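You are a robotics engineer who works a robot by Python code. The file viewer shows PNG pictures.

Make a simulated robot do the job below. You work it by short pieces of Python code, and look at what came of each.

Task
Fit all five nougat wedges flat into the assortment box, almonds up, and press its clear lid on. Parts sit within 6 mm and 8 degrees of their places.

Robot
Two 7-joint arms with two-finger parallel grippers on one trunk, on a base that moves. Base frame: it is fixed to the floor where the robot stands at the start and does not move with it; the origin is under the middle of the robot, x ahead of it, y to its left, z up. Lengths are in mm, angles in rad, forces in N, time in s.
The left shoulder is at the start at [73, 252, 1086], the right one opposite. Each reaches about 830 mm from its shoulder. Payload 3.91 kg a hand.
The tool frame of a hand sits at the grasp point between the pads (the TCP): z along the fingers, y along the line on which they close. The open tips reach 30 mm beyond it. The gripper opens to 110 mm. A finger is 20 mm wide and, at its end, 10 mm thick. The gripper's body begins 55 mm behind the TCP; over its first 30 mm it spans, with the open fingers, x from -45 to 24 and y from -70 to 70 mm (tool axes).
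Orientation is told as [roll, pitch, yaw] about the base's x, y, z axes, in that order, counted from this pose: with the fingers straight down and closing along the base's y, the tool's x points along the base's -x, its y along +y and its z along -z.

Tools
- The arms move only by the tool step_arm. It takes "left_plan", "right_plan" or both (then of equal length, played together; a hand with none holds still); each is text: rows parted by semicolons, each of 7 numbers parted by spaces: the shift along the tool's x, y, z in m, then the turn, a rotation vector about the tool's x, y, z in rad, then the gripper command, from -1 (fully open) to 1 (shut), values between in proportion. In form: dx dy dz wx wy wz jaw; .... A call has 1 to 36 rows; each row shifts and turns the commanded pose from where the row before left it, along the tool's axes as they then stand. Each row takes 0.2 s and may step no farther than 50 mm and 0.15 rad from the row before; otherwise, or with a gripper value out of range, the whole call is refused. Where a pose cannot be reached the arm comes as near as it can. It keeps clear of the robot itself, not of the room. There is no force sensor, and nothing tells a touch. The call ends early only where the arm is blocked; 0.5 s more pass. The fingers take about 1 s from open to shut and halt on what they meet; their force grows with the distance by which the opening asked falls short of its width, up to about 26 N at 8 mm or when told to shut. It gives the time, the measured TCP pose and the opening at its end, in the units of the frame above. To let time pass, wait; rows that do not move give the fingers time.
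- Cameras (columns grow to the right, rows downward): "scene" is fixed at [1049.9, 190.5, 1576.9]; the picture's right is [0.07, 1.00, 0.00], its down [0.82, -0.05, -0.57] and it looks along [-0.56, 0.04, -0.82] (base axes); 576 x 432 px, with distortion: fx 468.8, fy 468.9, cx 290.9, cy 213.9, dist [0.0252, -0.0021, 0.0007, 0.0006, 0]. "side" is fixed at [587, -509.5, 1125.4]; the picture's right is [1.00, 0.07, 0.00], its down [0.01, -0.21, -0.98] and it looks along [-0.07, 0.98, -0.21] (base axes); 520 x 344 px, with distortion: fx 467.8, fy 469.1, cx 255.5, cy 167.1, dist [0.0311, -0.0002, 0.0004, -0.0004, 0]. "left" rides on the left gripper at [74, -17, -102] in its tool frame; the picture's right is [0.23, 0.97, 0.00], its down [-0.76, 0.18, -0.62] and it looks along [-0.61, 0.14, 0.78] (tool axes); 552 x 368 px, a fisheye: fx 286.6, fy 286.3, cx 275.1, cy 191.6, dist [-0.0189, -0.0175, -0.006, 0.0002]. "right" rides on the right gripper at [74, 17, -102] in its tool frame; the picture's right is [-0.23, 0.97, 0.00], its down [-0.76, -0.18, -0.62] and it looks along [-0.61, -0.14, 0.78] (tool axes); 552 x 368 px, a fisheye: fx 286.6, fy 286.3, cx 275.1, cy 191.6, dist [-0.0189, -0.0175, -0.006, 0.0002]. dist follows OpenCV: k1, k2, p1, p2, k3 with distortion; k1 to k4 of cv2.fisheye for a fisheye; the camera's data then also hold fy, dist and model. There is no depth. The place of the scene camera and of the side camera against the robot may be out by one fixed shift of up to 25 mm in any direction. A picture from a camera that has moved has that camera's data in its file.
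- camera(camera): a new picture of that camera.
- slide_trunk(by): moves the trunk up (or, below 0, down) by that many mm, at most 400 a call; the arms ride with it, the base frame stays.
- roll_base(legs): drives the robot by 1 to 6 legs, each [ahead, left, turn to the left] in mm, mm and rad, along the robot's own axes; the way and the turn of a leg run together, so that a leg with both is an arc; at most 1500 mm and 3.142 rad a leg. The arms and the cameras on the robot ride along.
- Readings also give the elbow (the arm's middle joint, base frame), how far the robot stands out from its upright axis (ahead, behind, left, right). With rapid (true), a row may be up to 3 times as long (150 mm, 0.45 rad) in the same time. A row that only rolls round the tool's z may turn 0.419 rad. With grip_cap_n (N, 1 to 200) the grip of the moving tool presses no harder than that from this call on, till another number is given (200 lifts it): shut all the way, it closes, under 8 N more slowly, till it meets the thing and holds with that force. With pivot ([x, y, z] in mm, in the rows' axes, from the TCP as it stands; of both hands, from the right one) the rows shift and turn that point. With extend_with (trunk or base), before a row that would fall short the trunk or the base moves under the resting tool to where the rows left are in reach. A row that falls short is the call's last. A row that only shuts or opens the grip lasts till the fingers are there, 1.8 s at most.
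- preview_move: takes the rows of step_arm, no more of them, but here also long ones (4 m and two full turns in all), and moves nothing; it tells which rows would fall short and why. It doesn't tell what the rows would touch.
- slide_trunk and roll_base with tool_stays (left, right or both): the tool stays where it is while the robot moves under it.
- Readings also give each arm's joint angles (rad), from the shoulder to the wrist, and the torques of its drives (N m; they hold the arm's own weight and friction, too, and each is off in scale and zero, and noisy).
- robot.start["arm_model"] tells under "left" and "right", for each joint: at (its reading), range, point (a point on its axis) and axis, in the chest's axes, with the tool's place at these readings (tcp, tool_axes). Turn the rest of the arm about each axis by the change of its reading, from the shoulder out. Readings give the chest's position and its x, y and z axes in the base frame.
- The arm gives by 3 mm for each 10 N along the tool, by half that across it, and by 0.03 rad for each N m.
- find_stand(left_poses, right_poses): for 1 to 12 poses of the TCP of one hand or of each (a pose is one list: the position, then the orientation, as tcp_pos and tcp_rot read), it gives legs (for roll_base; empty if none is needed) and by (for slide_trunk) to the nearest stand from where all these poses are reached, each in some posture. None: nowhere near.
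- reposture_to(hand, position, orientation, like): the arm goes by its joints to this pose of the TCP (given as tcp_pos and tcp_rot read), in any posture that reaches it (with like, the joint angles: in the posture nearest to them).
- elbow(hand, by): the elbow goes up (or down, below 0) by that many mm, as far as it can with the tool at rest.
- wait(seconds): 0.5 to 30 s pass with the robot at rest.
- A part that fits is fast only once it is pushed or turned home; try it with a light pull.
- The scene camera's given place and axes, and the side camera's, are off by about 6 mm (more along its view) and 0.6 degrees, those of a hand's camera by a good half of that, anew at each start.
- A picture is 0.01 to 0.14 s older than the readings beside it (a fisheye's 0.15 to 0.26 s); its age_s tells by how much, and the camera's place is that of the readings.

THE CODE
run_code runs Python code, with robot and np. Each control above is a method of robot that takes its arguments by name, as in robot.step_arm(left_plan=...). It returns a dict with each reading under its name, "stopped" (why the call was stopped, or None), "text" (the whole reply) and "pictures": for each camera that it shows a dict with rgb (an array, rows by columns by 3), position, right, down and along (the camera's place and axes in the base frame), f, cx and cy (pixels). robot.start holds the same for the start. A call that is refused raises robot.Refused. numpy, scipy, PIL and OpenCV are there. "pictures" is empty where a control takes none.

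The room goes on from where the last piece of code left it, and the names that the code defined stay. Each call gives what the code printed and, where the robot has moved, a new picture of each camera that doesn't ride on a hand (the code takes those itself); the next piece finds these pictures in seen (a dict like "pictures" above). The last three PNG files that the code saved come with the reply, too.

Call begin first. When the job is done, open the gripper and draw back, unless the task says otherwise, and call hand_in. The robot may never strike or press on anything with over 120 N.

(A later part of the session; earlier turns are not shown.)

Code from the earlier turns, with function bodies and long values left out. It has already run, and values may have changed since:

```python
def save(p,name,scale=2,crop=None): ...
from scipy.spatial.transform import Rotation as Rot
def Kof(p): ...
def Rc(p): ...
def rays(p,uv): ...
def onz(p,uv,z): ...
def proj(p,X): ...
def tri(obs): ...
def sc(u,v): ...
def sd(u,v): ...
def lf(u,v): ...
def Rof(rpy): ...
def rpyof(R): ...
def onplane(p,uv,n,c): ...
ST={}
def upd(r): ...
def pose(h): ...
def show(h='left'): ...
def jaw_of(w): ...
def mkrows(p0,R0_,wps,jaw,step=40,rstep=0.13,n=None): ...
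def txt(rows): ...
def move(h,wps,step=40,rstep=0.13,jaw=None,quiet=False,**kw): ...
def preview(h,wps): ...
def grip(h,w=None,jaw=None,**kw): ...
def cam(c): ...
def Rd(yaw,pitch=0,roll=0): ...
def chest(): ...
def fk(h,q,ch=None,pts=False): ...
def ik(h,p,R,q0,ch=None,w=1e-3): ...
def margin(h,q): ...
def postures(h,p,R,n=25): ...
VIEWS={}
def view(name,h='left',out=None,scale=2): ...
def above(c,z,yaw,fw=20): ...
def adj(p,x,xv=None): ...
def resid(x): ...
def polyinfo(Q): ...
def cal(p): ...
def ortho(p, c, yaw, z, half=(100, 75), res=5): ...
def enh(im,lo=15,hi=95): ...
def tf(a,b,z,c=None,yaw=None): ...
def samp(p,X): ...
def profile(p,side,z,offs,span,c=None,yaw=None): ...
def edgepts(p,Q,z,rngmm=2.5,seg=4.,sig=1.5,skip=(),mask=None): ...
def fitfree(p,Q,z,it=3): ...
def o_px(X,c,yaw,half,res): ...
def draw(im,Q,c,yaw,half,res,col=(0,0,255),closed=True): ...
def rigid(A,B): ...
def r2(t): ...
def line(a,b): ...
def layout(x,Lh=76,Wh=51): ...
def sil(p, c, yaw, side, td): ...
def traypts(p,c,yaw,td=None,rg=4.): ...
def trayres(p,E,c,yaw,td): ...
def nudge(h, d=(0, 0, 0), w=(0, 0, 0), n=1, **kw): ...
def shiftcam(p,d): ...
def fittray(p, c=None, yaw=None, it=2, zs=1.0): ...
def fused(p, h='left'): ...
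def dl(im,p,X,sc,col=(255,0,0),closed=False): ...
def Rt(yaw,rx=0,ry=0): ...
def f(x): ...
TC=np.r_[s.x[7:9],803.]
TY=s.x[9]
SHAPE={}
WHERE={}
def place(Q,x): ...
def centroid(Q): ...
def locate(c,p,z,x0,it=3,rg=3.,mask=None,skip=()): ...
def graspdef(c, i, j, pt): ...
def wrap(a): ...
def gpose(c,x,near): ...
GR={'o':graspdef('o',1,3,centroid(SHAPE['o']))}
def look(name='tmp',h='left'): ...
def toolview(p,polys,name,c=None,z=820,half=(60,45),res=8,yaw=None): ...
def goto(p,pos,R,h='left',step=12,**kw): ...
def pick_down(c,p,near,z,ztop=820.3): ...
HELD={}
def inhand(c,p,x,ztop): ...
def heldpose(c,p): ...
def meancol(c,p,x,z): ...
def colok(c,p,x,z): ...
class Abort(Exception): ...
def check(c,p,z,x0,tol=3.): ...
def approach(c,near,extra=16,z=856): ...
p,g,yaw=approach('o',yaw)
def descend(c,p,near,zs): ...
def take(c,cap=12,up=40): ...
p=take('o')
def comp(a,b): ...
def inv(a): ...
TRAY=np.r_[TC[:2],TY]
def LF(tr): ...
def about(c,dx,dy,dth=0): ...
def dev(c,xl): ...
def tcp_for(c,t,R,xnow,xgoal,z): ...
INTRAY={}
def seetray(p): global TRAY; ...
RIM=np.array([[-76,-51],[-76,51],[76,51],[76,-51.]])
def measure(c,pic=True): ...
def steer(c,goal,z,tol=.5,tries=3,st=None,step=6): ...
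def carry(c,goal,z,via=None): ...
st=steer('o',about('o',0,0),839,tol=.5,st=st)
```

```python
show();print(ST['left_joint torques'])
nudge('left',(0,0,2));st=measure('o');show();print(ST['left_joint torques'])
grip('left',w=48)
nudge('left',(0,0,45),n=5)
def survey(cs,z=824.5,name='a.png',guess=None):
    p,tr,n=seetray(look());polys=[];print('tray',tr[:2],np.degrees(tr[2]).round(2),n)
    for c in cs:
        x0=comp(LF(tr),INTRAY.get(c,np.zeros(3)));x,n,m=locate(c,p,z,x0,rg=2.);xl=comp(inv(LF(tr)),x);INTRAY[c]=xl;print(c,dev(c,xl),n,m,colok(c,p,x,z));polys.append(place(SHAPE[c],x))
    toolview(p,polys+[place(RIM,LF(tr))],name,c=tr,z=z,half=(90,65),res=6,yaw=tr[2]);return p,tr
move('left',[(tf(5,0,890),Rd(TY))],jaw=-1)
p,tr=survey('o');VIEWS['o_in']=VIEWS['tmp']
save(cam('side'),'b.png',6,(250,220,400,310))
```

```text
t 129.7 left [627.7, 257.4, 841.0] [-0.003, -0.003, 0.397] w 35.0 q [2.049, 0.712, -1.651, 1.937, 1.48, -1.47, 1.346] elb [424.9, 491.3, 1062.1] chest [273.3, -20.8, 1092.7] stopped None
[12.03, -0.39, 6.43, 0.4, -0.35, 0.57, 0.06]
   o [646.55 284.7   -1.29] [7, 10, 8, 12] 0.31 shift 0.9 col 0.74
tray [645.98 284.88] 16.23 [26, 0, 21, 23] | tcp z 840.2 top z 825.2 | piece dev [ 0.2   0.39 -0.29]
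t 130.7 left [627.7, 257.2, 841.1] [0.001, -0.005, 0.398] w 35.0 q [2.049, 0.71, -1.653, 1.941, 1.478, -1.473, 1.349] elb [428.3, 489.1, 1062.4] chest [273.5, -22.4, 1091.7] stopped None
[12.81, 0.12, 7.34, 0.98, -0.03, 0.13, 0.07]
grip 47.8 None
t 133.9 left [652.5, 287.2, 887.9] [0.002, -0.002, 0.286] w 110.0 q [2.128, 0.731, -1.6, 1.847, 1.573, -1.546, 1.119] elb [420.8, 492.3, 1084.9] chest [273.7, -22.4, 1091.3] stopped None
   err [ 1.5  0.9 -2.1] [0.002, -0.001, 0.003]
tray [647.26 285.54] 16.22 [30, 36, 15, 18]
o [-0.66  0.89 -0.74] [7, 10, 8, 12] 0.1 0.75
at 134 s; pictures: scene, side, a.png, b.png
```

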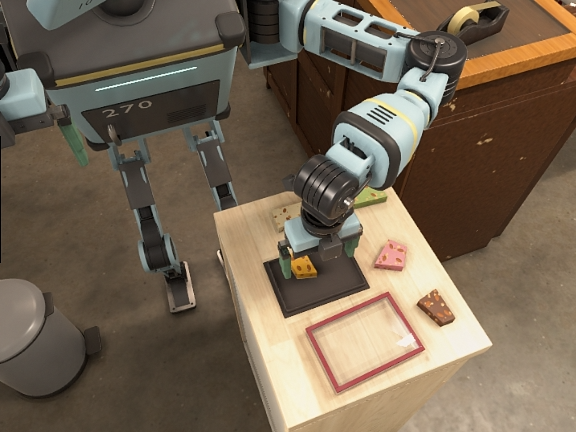

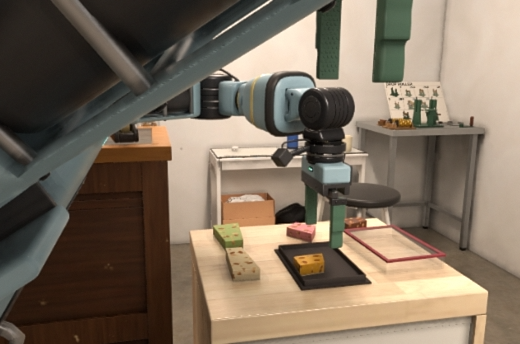

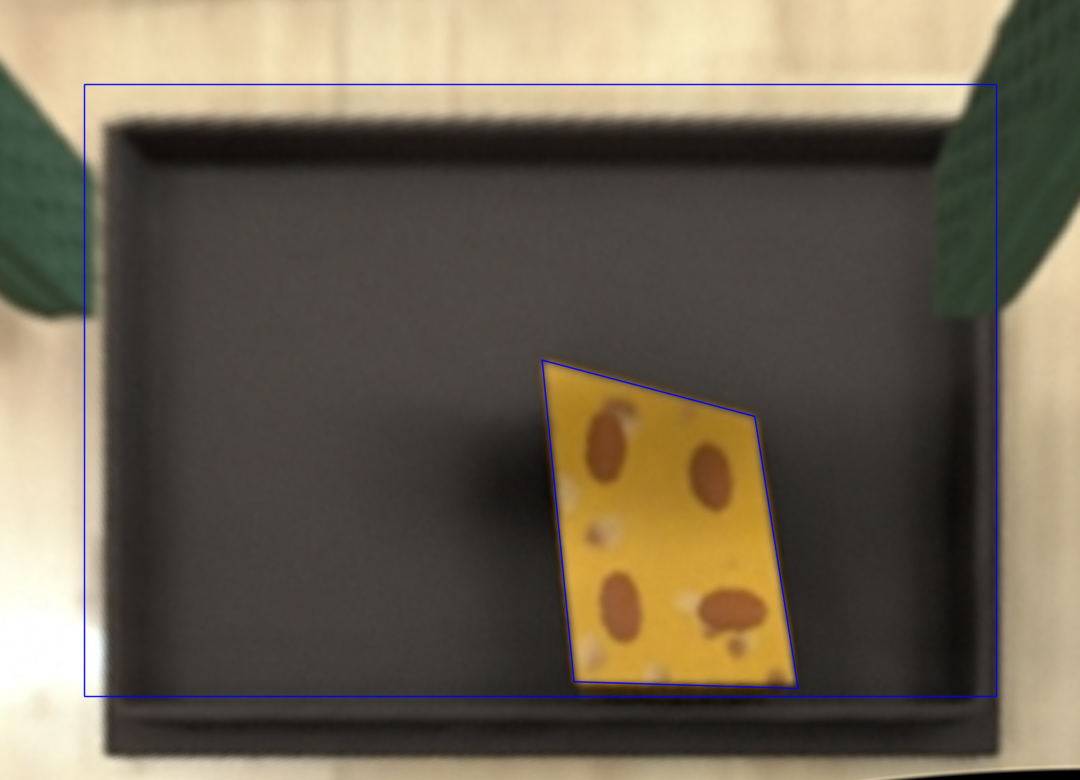

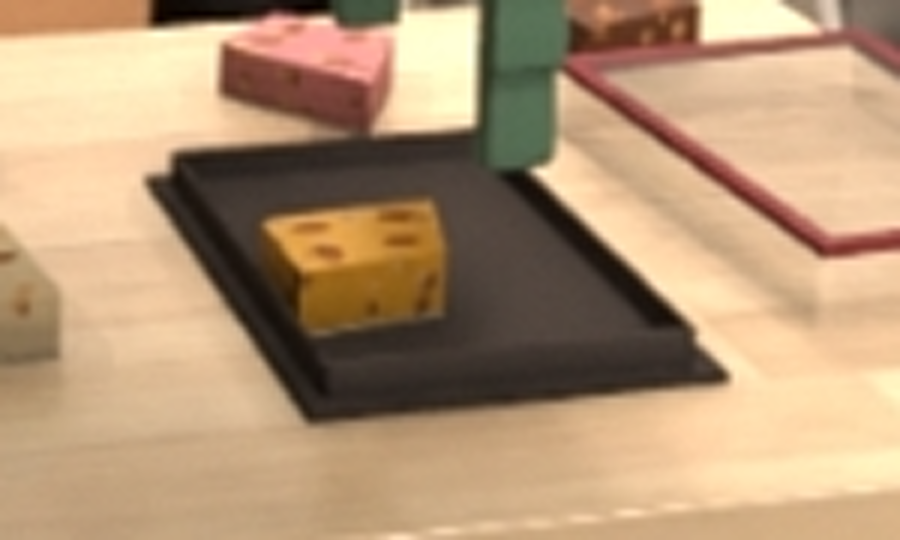

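```python
move('left',[(tf(-20,-10,885),Rd(TY-1.57))],quiet=True);view('o_in2')
move('left',[(tf(-20,-10,885),Rd(TY-3.0))],quiet=True);view('o_in3')
for z in(822.5,823.5,824.5,825.5):
    out=[]
    for k in('o_in','o_in2','o_in3'):
        p,tr,n=seetray(fused(VIEWS[k]));x,n2,m=locate('o',p,z,comp(LF(tr),INTRAY['o']));out.append((dev('o',comp(inv(LF(tr)),x)).round(2).tolist(),m))
    print(z,out)
Q=SHAPE['b'];mid=(Q[2]+Q[3])/2
GR['b']=graspdef('b',0,2,mid+np.array([1.5,0]));print(GR['b'],np.degrees(GR['b'][1]),centroid(Q))
g,yaw=gpose('b',WHERE['b'],np.radians(-67));print(g,np.degrees(yaw))
wp=[(tf(0,0,900),Rd(TY-2.)),(np.r_[g,890],Rd(yaw))];print(preview('left',wp));move('left',wp,jaw=jaw_of(76))
p=look();WHERE['b']=check('b',p,820.3,WHERE['b']);save(p,'b.png',2)
```

```text
822.5 [([-0.67, 1.63, -0.7], 0.1), ([-0.02, 1.43, -0.5], 0.13), ([-0.53, 0.93, -0.9], 0.09)]
823.5 [([-0.66, 1.26, -0.74], 0.01), ([-0.52, 1.28, -0.46], 0.12), ([-0.78, 1.36, -0.91], 0.09)]
824.5 [([-0.67, 0.89, -0.75], 0.11), ([-1.03, 1.13, -0.47], 0.1), ([-1.02, 1.83, -0.97], 0.18)]
825.5 [([-0.68, 0.5, -0.9], 0.19), ([-1.5, 1.03, -0.34], 0.19), ([-1.23, 2.26, -1.2], 0.21)]
(array([-15.47, -21.43]), np.float64(-1.6918506131636748), np.float64(56.99447932104301)) -96.93589970089904 [-15.54 -23.77]
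[735.53 490.86] -67.26932604154763
every row is in reach
t 144.5 left [736.4, 489.2, 889.4] [-0.001, 0.002, -1.173] w 75.9 q [2.084, 0.698, -1.562, 1.066, 1.559, -1.564, -1.087] elb [430.3, 485.0, 1082.5] chest [272.5, -20.5, 1098.5] stopped None
   err [ 0.9 -1.7 -0.6] [0.001, 0.002, 0.001]
   b [759.63 489.05  -1.06] [9, 14, 4, 12] 0.18 shift 2.5 col 0.88
at 145 s; pictures: scene, side, b.png
```

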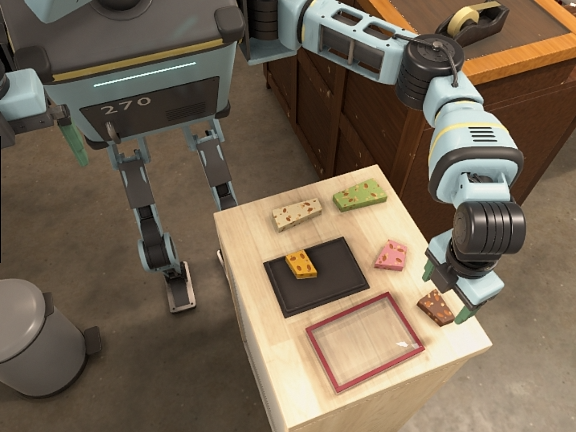

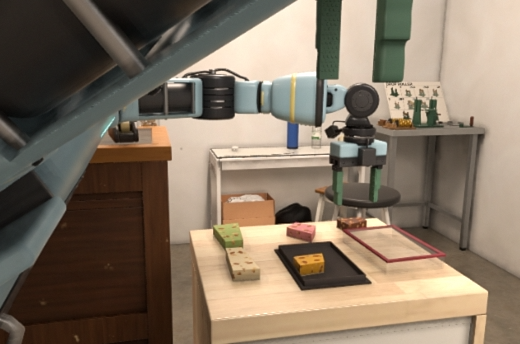

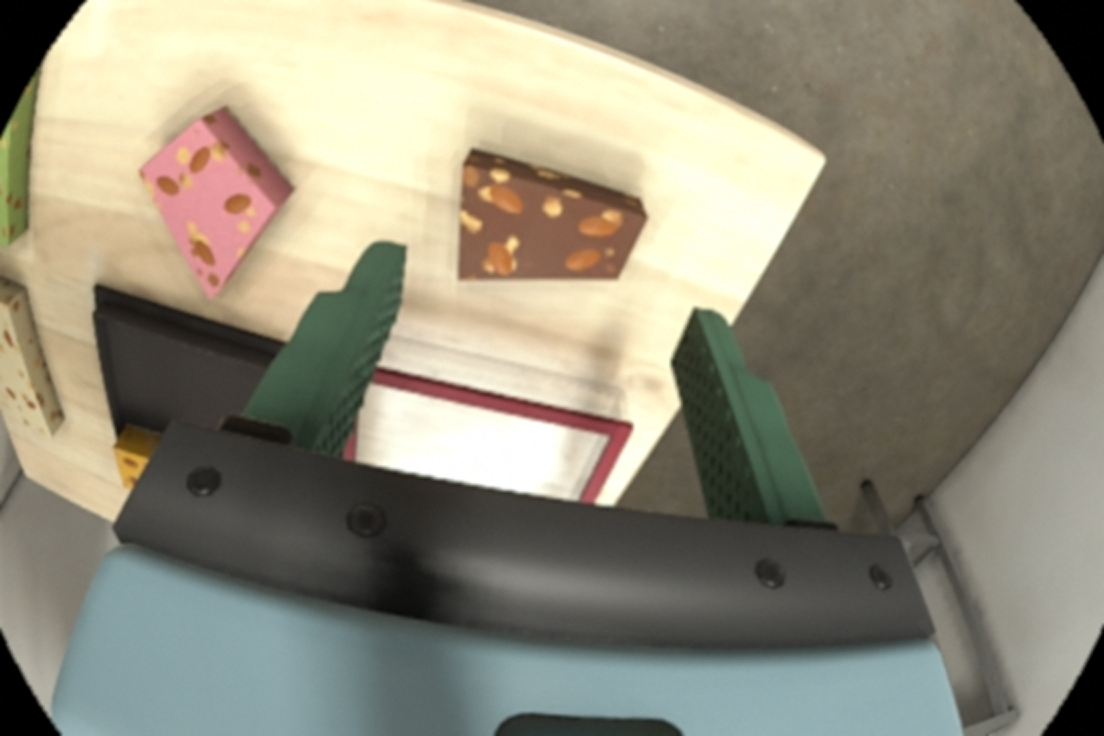

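```python
ZI=823.5
p,tr,n=seetray(fused(VIEWS['o_in']));x,n2,m=locate('o',p,ZI,comp(LF(tr),INTRAY['o']));INTRAY['o']=comp(inv(LF(tr)),x)
def zfit(c,p,x,z0,skip=()):
    out=[]
    for z in np.arange(z0-4,z0+4.1,1.):
        y,n,m=locate(c,p,z,x,it=2,skip=skip);Q=place(SHAPE[c],y);E=edgepts(p,Q,z,rngmm=2,sig=1.2,skip=skip);r=[[] for i in range(4)]
        for i,pt,g in E:
            t=Q[(i+1)%4]-Q[i];t/=np.linalg.norm(t);r[i].append(t[0]*(pt-Q[i])[1]-t[1]*(pt-Q[i])[0])
        out.append((z,np.mean([np.median(a) for a in r if len(a)])))
    out=np.array(out);k=np.polyfit(out[:,0],out[:,1],1);return -k[1]/k[0]
print('z by size',zfit('o',p,x,ZI))
p=look();print('brown z by size',zfit('b',p,WHERE['b'],820.3))
p,g,yaw=approach('b',yaw);print('brown z by size',zfit('b',p,WHERE['b'],820.3))
```

```text
z by size 823.6253918495297
brown z by size 818.0405338299186
   b [760.1  490.27  -1.06] [9, 14, 4, 12] 0.19 shift 1.5 col 0.88
   b [760.68 489.9   -1.06] [9, 14, 4, 12] 0.11 shift 0.8 col 0.88
off [ 0.12 -0.1  -1.1 ] [-4.96 -0.44  8.64]
brown z by size 819.2565217391301
at 148 s; pictures: scene, side, a.png
```

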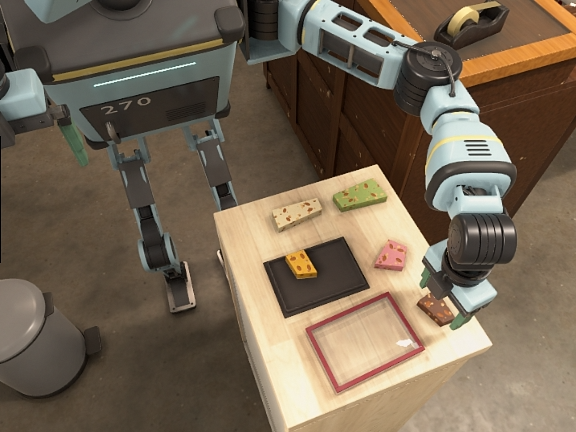

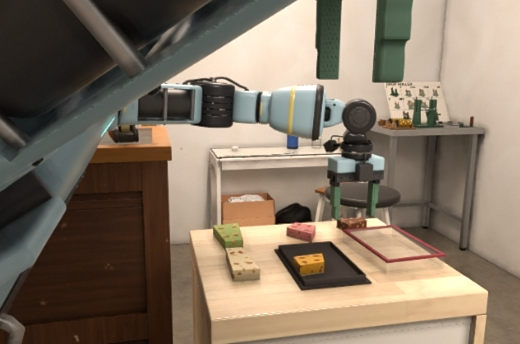

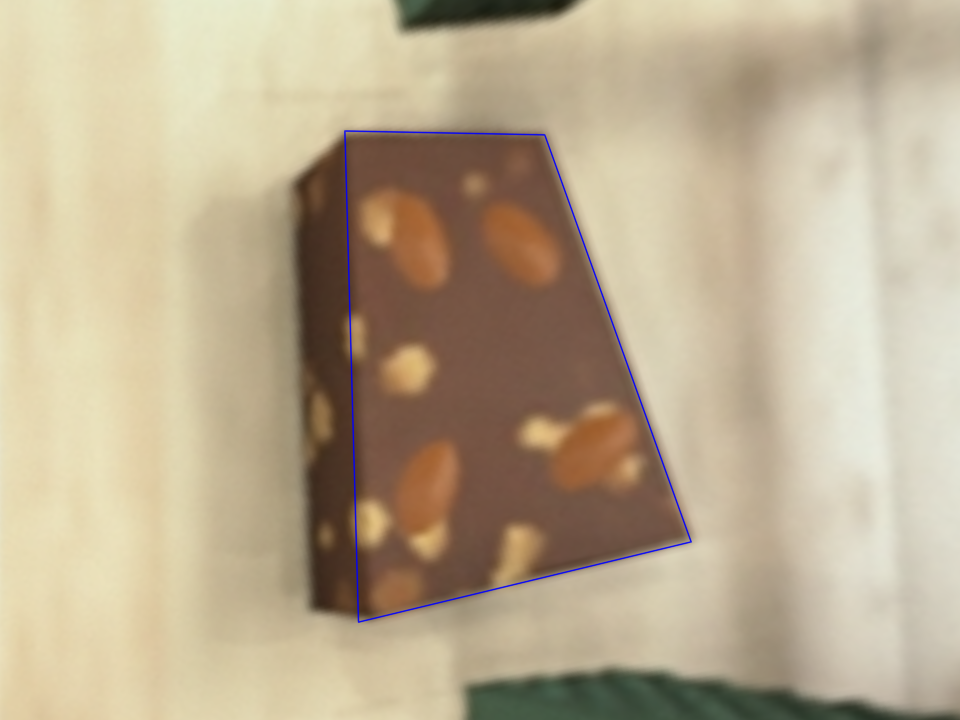

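```python
p=descend('b',p,yaw,[846,842]);print('z by size',zfit('b',p,WHERE['b'],820.3),p['tcp'][0])
p=take('b');x0,z=heldpose('b',p);print(z,zfit('b',p,x0,z))
```

```text
off [0.41 0.1  0.71] [-0.65 -0.06  1.02]
   b [760.19 490.35  -1.06] [9, 14, 4, 12] 0.08 shift 0.6 col 0.89
off [-0.67  0.2   0.17] [-0.9   0.12  1.87]
   b [760.49 490.2   -1.06] [9, 13, 4, 12] 0.1 shift 0.3 col 0.90
z by size 818.3471380471376 [734.6  493.06 841.83]
grip 59.7 None
expected 56.99447932104301
   b [760.18 490.12  -1.05] [9, 13, 4, 12] 0.19 shift 0.3 col 0.91
[734.23 493.5  842.22]
in hand [[-23.9, -25.8, 22.1], [18.5, -31.5, 21.9], [13.8, 29.8, 21.8], [-11.0, 26.7, 21.9]]
   b [760.26 491.22  -1.05] [9, 12, 4, 12] 0.1 shift 0.0 col 0.93
slip [ 0.02  0.02 -0.  ] 59.7
858.9738307396832 858.056399547023
at 155 s; pictures: scene, side, a.png, b.png
```

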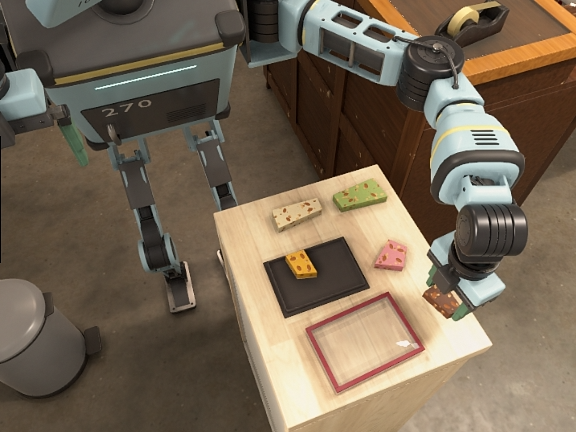

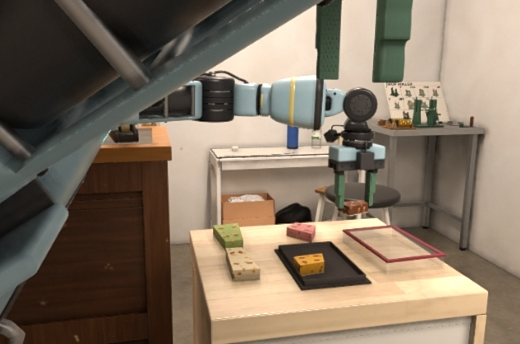

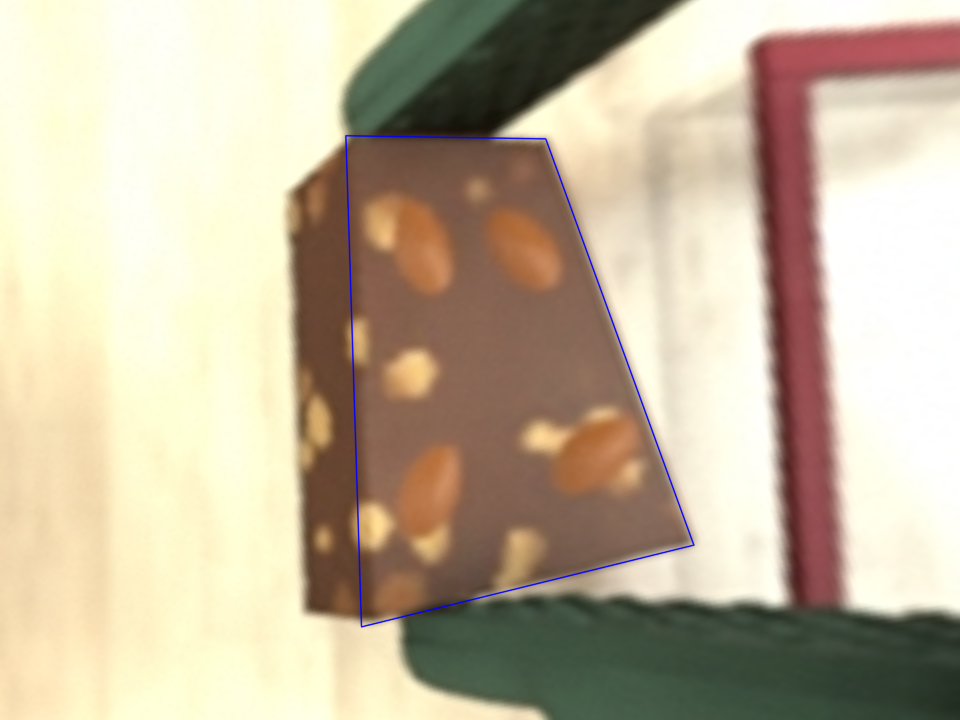

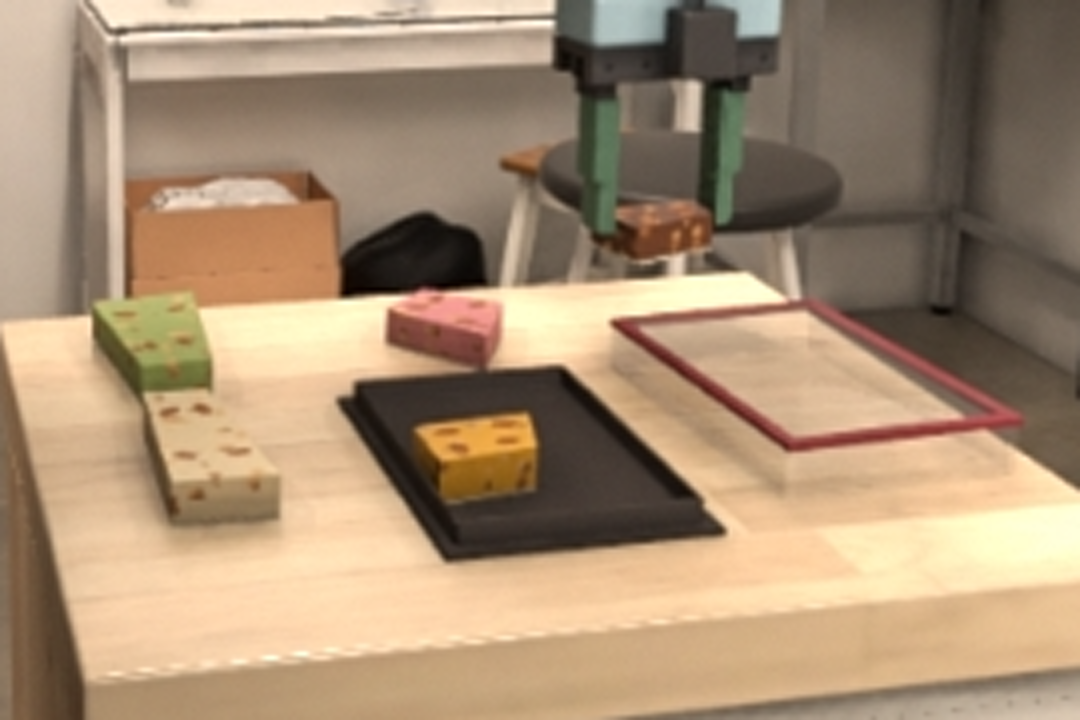

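```python
HELD['b'][:,2]+=.6
p=look();x0,z=heldpose('b',p);x=check('b',p,z,x0);inhand('b',p,x,z)
carry('b',about('b',-4,3),882)
st=steer('b',about('b',-4,3),869,tol=1.2)
st=steer('b',about('b',-4,3),858,tol=1.2,st=st)
st=steer('b',about('b',-4,3),848.5,tol=1.5,st=st)
st=steer('b',about('b',-.6,0),848,tol=.5,st=st)
save(st[0],'b.png',2);save(cam('side'),'c.png',6,(250,200,400,310))
```

```text
b [760.4  490.83  -1.06] [9, 13, 4, 12] 0.12 shift 0.4 col 0.93
in hand [[-24.4, -25.8, 22.7], [18.1, -31.4, 22.5], [13.3, 29.9, 22.4], [-11.5, 26.7, 22.5]]
to [623.35 299.28 882.  ] -80.94372369596745
every row is in reach
t 157.8 left [622.9, 299.5, 883.7] [0.006, 0.0, -1.407] w 59.7 q [2.066, 0.817, -1.58, 1.95, 1.532, -1.545, -0.559] elb [396.0, 510.8, 1085.0] chest [272.8, -21.6, 1101.9] stopped None
   err [-0.5  0.2  1.7] [0.001, -0.006, 0.006]
   b [646.37 288.21  -1.3 ] [9, 14, 4, 12] 0.41 shift 0.8 col 0.80
tray [646.83 285.78] 16.19 [20, 26, 23, 17] | tcp z 884.1 top z 861.6 | piece dev [-2.78  0.46 -0.79]
   b [649.19 290.78  -1.28] [9, 14, 4, 12] 0.19 shift 0.2 col 0.78
tray [645.71 285.19] 16.21 [23, 23, 23, 23] | tcp z 868.3 top z 845.8 | piece dev [-4.22  4.78  0.45]
   b [648.   290.73  -1.29] [9, 13, 4, 12] 0.19 shift 0.3 col 0.82
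tray [646.12 285.17] 16.23 [24, 23, 23, 21] | tcp z 869.4 top z 846.8 | piece dev [-4.81  3.36  0.02]
   b [649.14 290.03  -1.29] [9, 13, 4, 12] 0.09 shift 0.2 col 0.80
tray [647.26 285.45] 16.17 [23, 23, 23, 1] | tcp z 857.5 top z 835.0 | piece dev [-3.81  3.03  0.16]
   b [649.05 290.64  -1.28] [9, 13, 4, 12] 0.09 shift 0.5 col 0.81
tray [646.89 285.53] 16.1 [22, 23, 23, 0] | tcp z 848.6 top z 826.1 | piece dev [-4.1   3.35  0.51]
   b [645.5  285.46  -1.28] [9, 14, 4, 12] 0.21 shift 0.8 col 0.78
tray [646.02 285.36] 16.18 [24, 26, 23, 0] | tcp z 847.5 top z 825.0 | piece dev [ 0.07 -0.68  0.76]
   b [647.39 285.45  -1.3 ] [9, 14, 4, 12] 0.2 shift 1.2 col 0.80
tray [646.82 285.19] 16.17 [24, 26, 23, 0] | tcp z 848.4 top z 825.9 | piece dev [-0.34  0.79 -0.62]
   b [645.69 285.89  -1.28] [9, 14, 4, 12] 0.17 shift 0.7 col 0.79
tray [646.22 284.73] 16.19 [23, 26, 23, 0] | tcp z 847.4 top z 824.8 | piece dev [-1.11 -0.29  0.36]
at 167 s; pictures: scene, side, a.png, b.png, c.png
```

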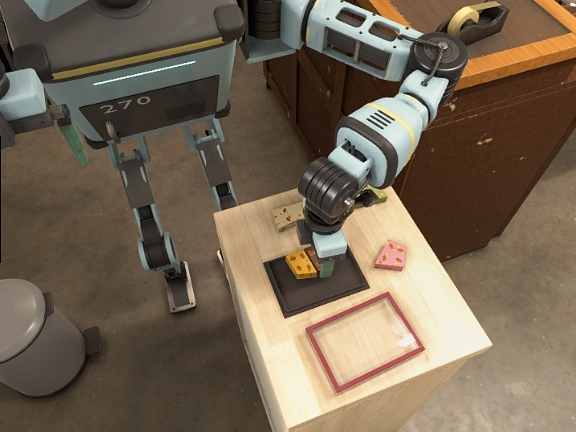

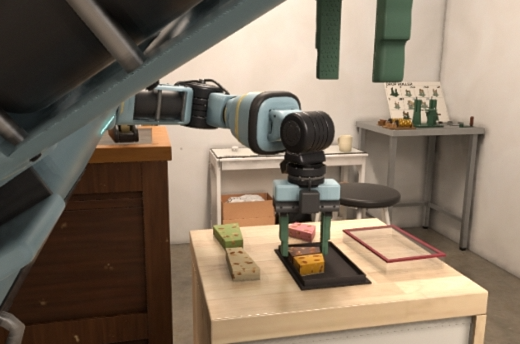

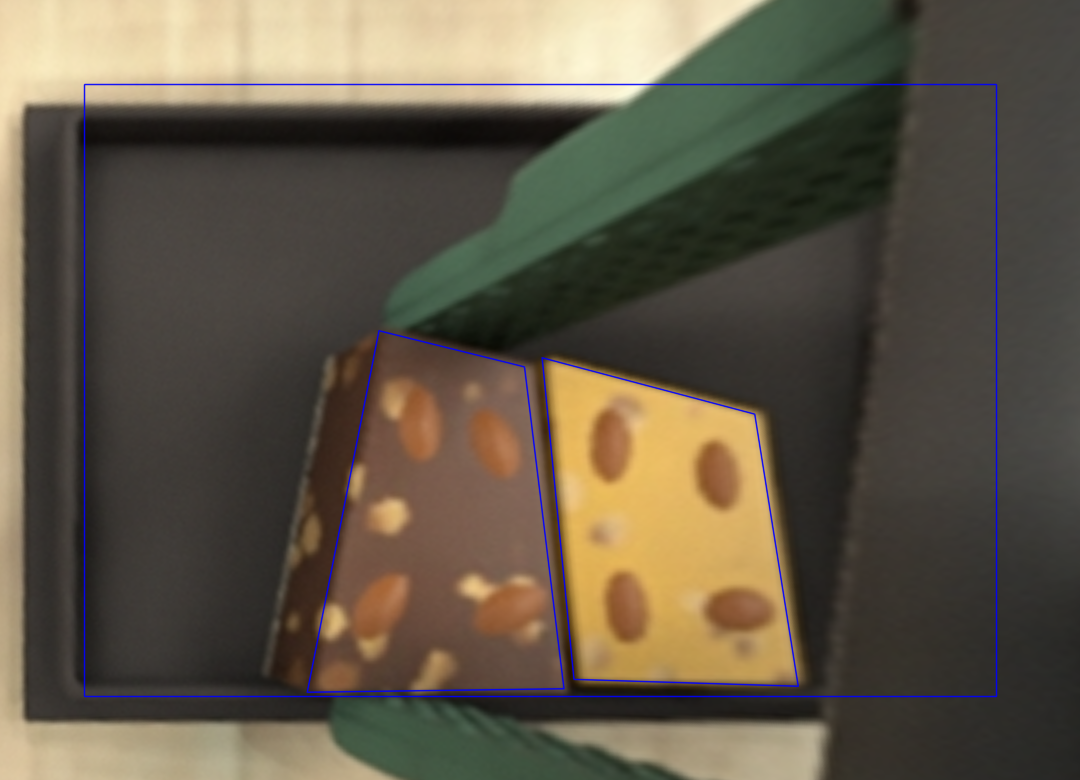

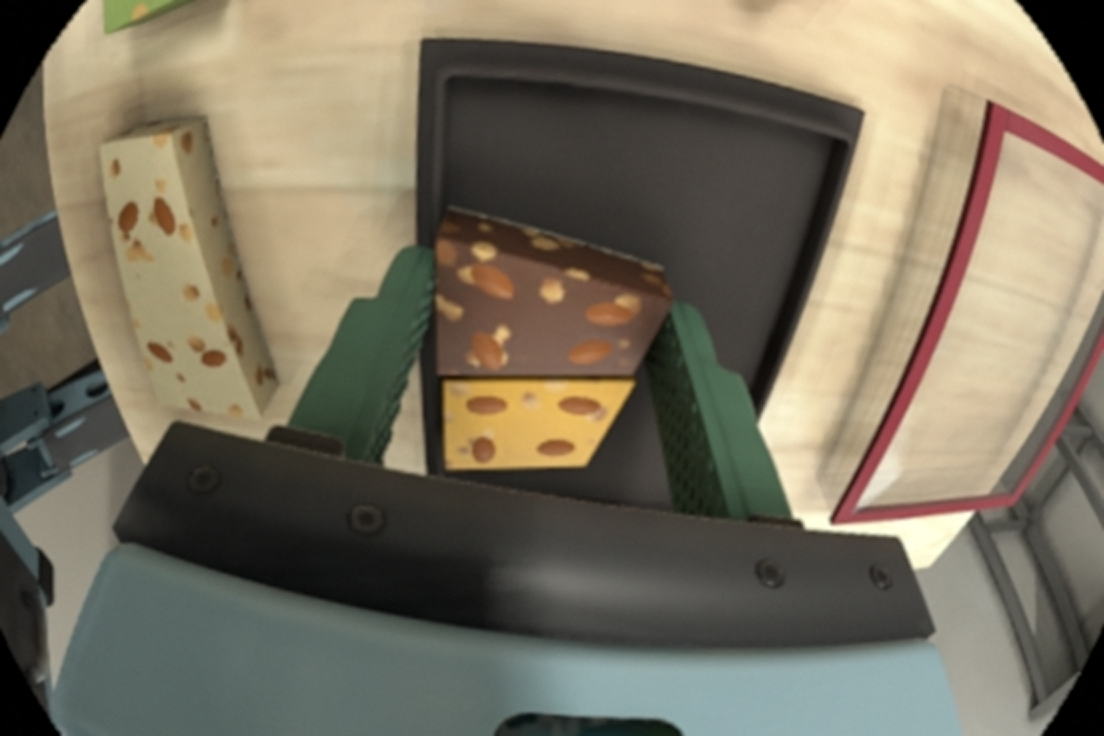

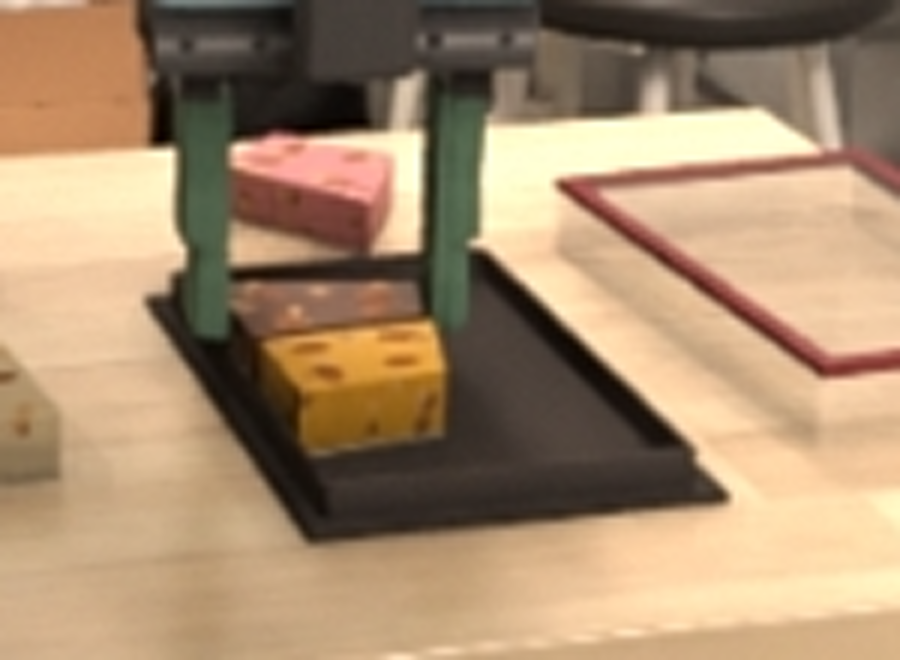

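```python
nudge('left',(0,0,-1.8));st=measure('b')
grip('left',w=70);nudge('left',(0,0,40),n=5)
INTRAY['b']=st[3]
move('left',[(tf(0,0,890),Rd(TY))],jaw=-1,quiet=True)
p,tr=survey('ob',z=ZI)
Q=SHAPE['p'];GR['p']=graspdef('p',1,3,centroid(Q)+np.array([0,6.]));print(GR['p'],np.degrees(GR['p'][1]),centroid(Q),Q)
g,yaw=gpose('p',WHERE['p'],np.radians(67));print(g,np.degrees(yaw))
wp=[(np.r_[g,890],Rd(yaw))];print(preview('left',wp));move('left',wp,jaw=jaw_of(74))
p=look();WHERE['p']=check('p',p,820.3,WHERE['p']);save(p,'b.png',2)
```

```text
b [645.47 286.    -1.29] [9, 14, 4, 12] 0.13 shift 0.6 col 0.88
tray [646.09 284.98] 16.18 [15, 26, 21, 0] | tcp z 846.7 top z 824.2 | piece dev [-1.23 -0.25 -0.2 ]
grip 69.9 None
tray [646.37 284.64] 16.2 [30, 36, 14, 18]
o [-0.71  1.28 -0.75] [7, 10, 8, 12] 0.01 0.75
b [-0.94 -0.36 -0.07] [9, 14, 4, 12] 0.1 0.775
(array([ 4.59, 32.22]), np.float64(3.125443577195509), np.float64(51.37578406554957)) 179.07472607957317 [ 6.42 26.19] [[ 35.64  -2.56]
 [-24.86  12.78]
 [-17.86  49.74]
 [ 27.46  49.79]]
[623.8  441.74] 67.63915367845532
every row is in reach
t 175.5 left [622.8, 440.6, 890.1] [0.0, 0.008, 1.181] w 73.5 q [2.046, 1.033, -1.51, 1.738, 1.55, -1.583, 1.602] elb [331.9, 540.5, 1081.0] chest [273.0, -21.8, 1096.7] stopped None
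   err [-1.  -1.1  0.1] [-0.007, 0.003, 0.0]
   p [606.4  411.97  -0.37] [14, 8, 10, 11] 0.18 shift 2.0 col 0.79
at 176 s; pictures: scene, side, a.png, b.png
```

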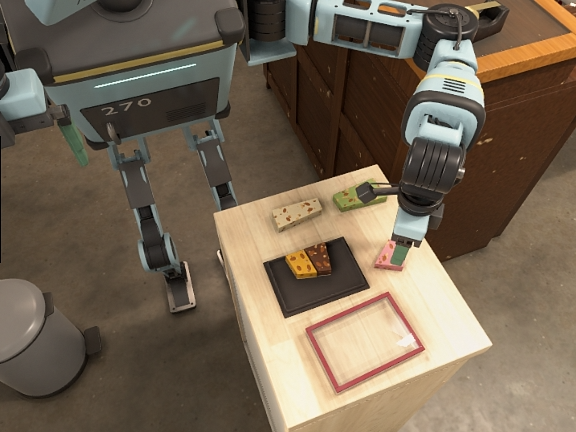

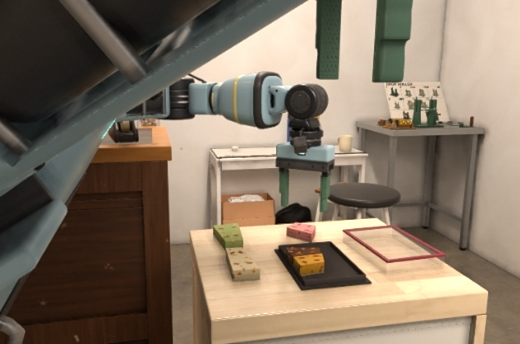

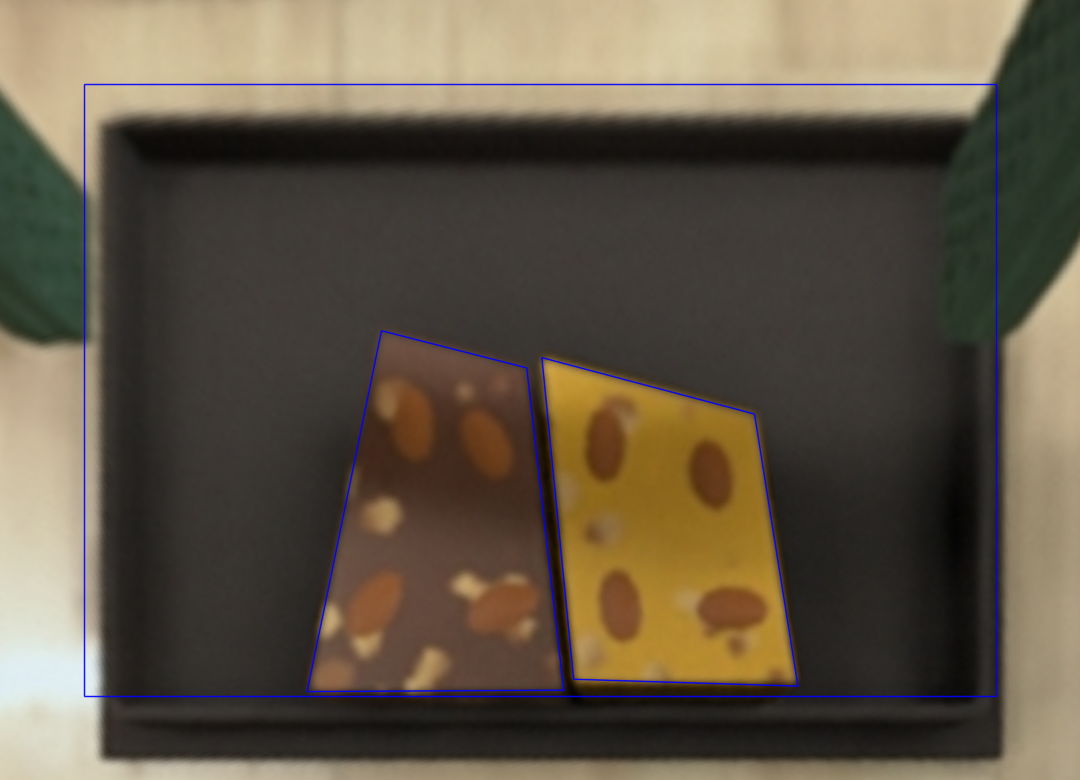

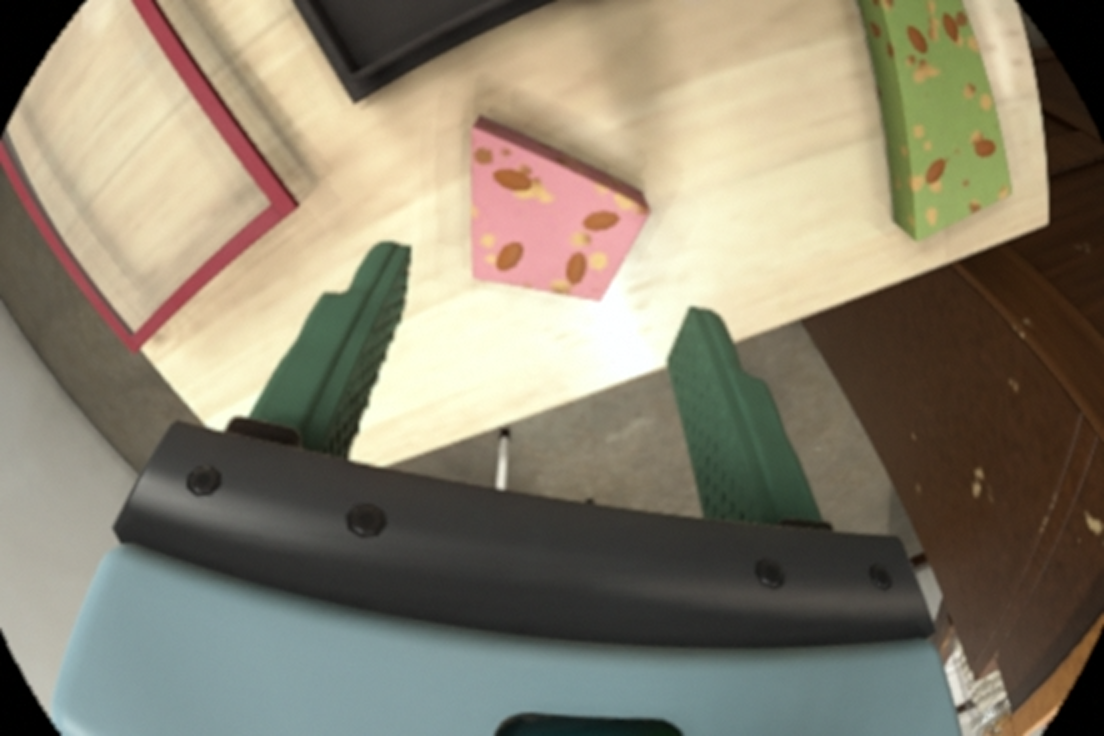

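```python
p,g,yaw=approach('p',yaw);print('z by size',zfit('p',p,WHERE['p'],820.3))
p=descend('p',p,yaw,[846,838]);print('z by size',zfit('p',p,WHERE['p'],820.3),p['tcp'][0])
p=take('p');x0,z=heldpose('p',p);print(z,zfit('p',p,x0,z))
```

```text
p [608.07 411.35  -0.37] [14, 8, 10, 11] 0.18 shift 1.9 col 0.79
   p [607.55 411.69  -0.37] [14, 8, 10, 11] 0.19 shift 0.6 col 0.79
off [ 0.55  0.42 -0.6 ] [-0.64  3.43 -2.28]
z by size 819.356910569105
off [ 0.49 -0.66 -0.3 ] [-0.44 -4.1   7.03]
   p [606.91 411.88  -0.37] [14, 8, 10, 11] 0.1 shift 0.7 col 0.78
off [ 0.05 -0.02 -1.07] [-0.7  -2.33 -1.83]
   p [606.95 411.97  -0.37] [14, 8, 10, 11] 0.1 shift 0.1 col 0.79
z by size 820.3564971751406 [622.73 440.32 839.07]
grip 54.3 None
expected 51.37578406554957
   p [608.18 411.27  -0.36] [14, 8, 10, 11] 0.1 shift 1.3 col 0.76
[623.63 440.12 838.76]
in hand [[34.5, -32.0, 18.5], [20.2, 28.7, 18.3], [-16.8, 22.4, 18.4], [-17.7, -22.9, 18.6]]
   p [606.71 412.41  -0.36] [14, 8, 10, 11] 0.12 shift 0.2 col 0.76
slip [-0.15 -0.06  0.  ] 54.0
859.0420988020659 858.746895850036
at 185 s; pictures: scene, side, a.png, b.png
```

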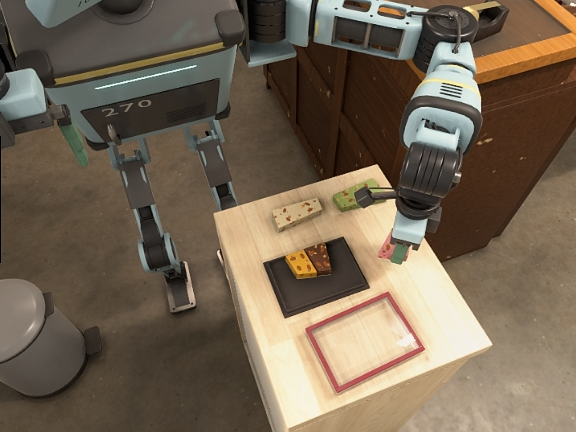

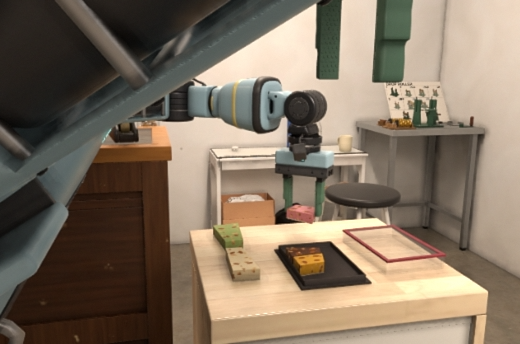

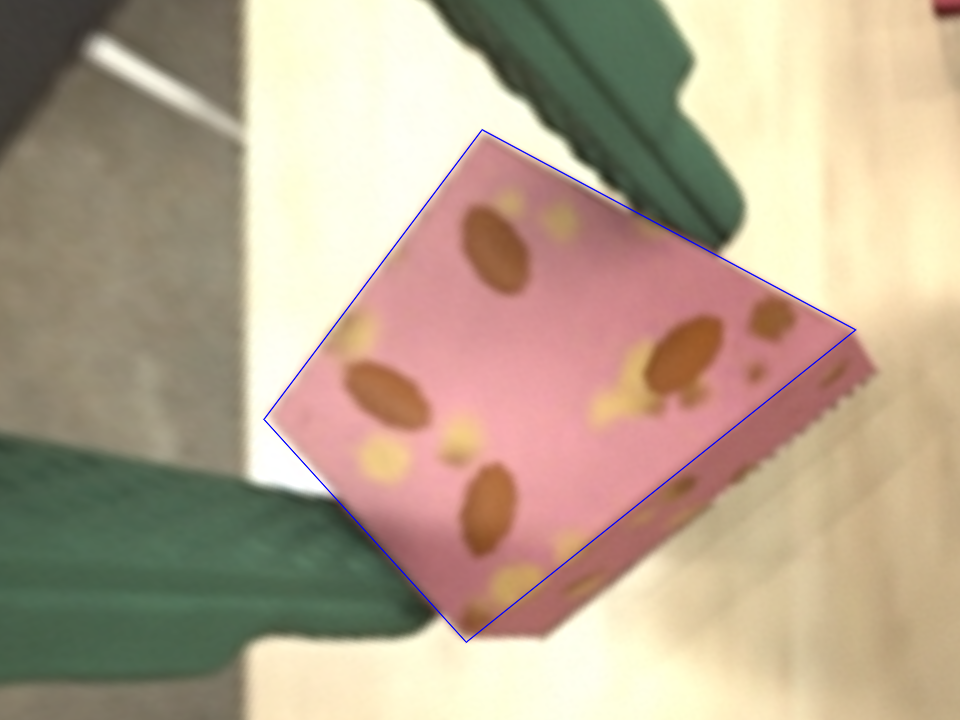

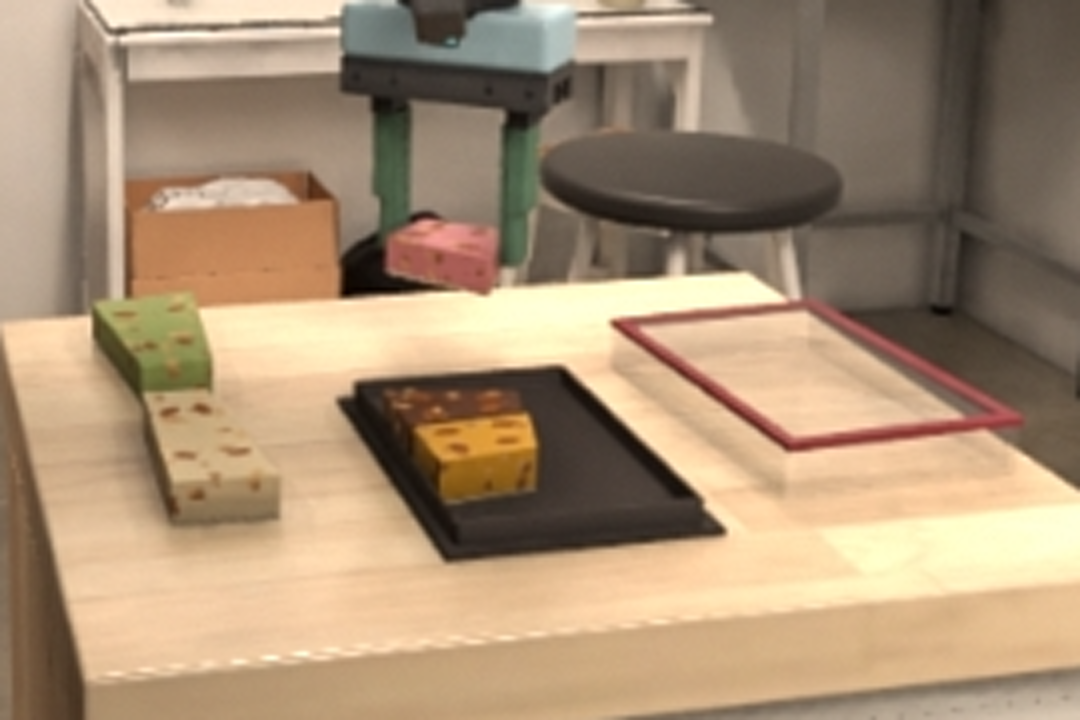

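```python
def steer(c,goal,z,tol=.5,tries=4,st=None,step=6,tolz=1.2,tola=.6):
    st=st or measure(c,False)
    for i in range(tries):
        p,tr,x,xl=st;t,Rm=p['tcp'];pos,R=tcp_for(c,t,Rm,x,comp(LF(tr),goal),z)
        d=pos-t;w=Rot.from_matrix(R@Rm.T).as_rotvec()*.6
        d[:2]*=max(.6,1-.6/max(np.linalg.norm(d[:2]),1e-6))
        if abs(d[2])<2: d[2]*=.6
        r=nudge('left',d,w,n=max(1,int(np.ceil(np.linalg.norm(d)/step))));st=measure(c)
        e=dev(c,st[3])-dev(c,goal);ez=st[0]['tcp'][0][2]-z
        if r['stopped'] or ez>2.2: nudge('left',(0,0,8));raise Abort('held up')
        if np.abs(e[:2]).max()<tol and abs(e[2])<tola and abs(ez)<tolz: break
    return st
carry('p',about('p',10,0),880)
st=steer('p',about('p',10,0),866,tol=1.)
st=steer('p',about('p',10,-1),855,tol=.8,st=st)
save(st[0],'b.png',2)
```

```text
to [681.3  280.32 880.  ] 15.171030648099302
every row is in reach
t 188.0 left [683.0, 279.7, 880.1] [-0.001, 0.001, 0.265] w 54.0 q [2.049, 0.642, -1.543, 1.703, 1.527, -1.571, 1.042] elb [443.6, 473.6, 1069.7] chest [274.0, -20.2, 1096.4] stopped None
   err [ 1.7 -0.6  0.1] [-0.001, 0.001, 0.0]
   p [649.81 274.62  -1.28] [14, 8, 10, 11] 0.19 shift 0.1 col 0.76
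tray [646.26 284.99] 16.15 [9, 7, 21, 20] | tcp z 879.4 top z 860.9 | piece dev [10.78  0.56  0.36]
   p [651.14 275.13  -1.29] [14, 8, 10, 11] 0.19 shift 0.1 col 0.76
tray [647.8  284.66] 16.1 [9, 6, 21, 20] | tcp z 865.6 top z 847.2 | piece dev [10.04  0.58  0.1 ]
   p [648.16 275.58  -1.29] [14, 8, 10, 11] 0.1 shift 0.0 col 0.76
tray [646.33 285.31] 16.24 [10, 7, 20, 20] | tcp z 855.6 top z 837.1 | piece dev [ 9.85 -0.97  0.01]
at 191 s; pictures: scene, side, a.png, b.png
```

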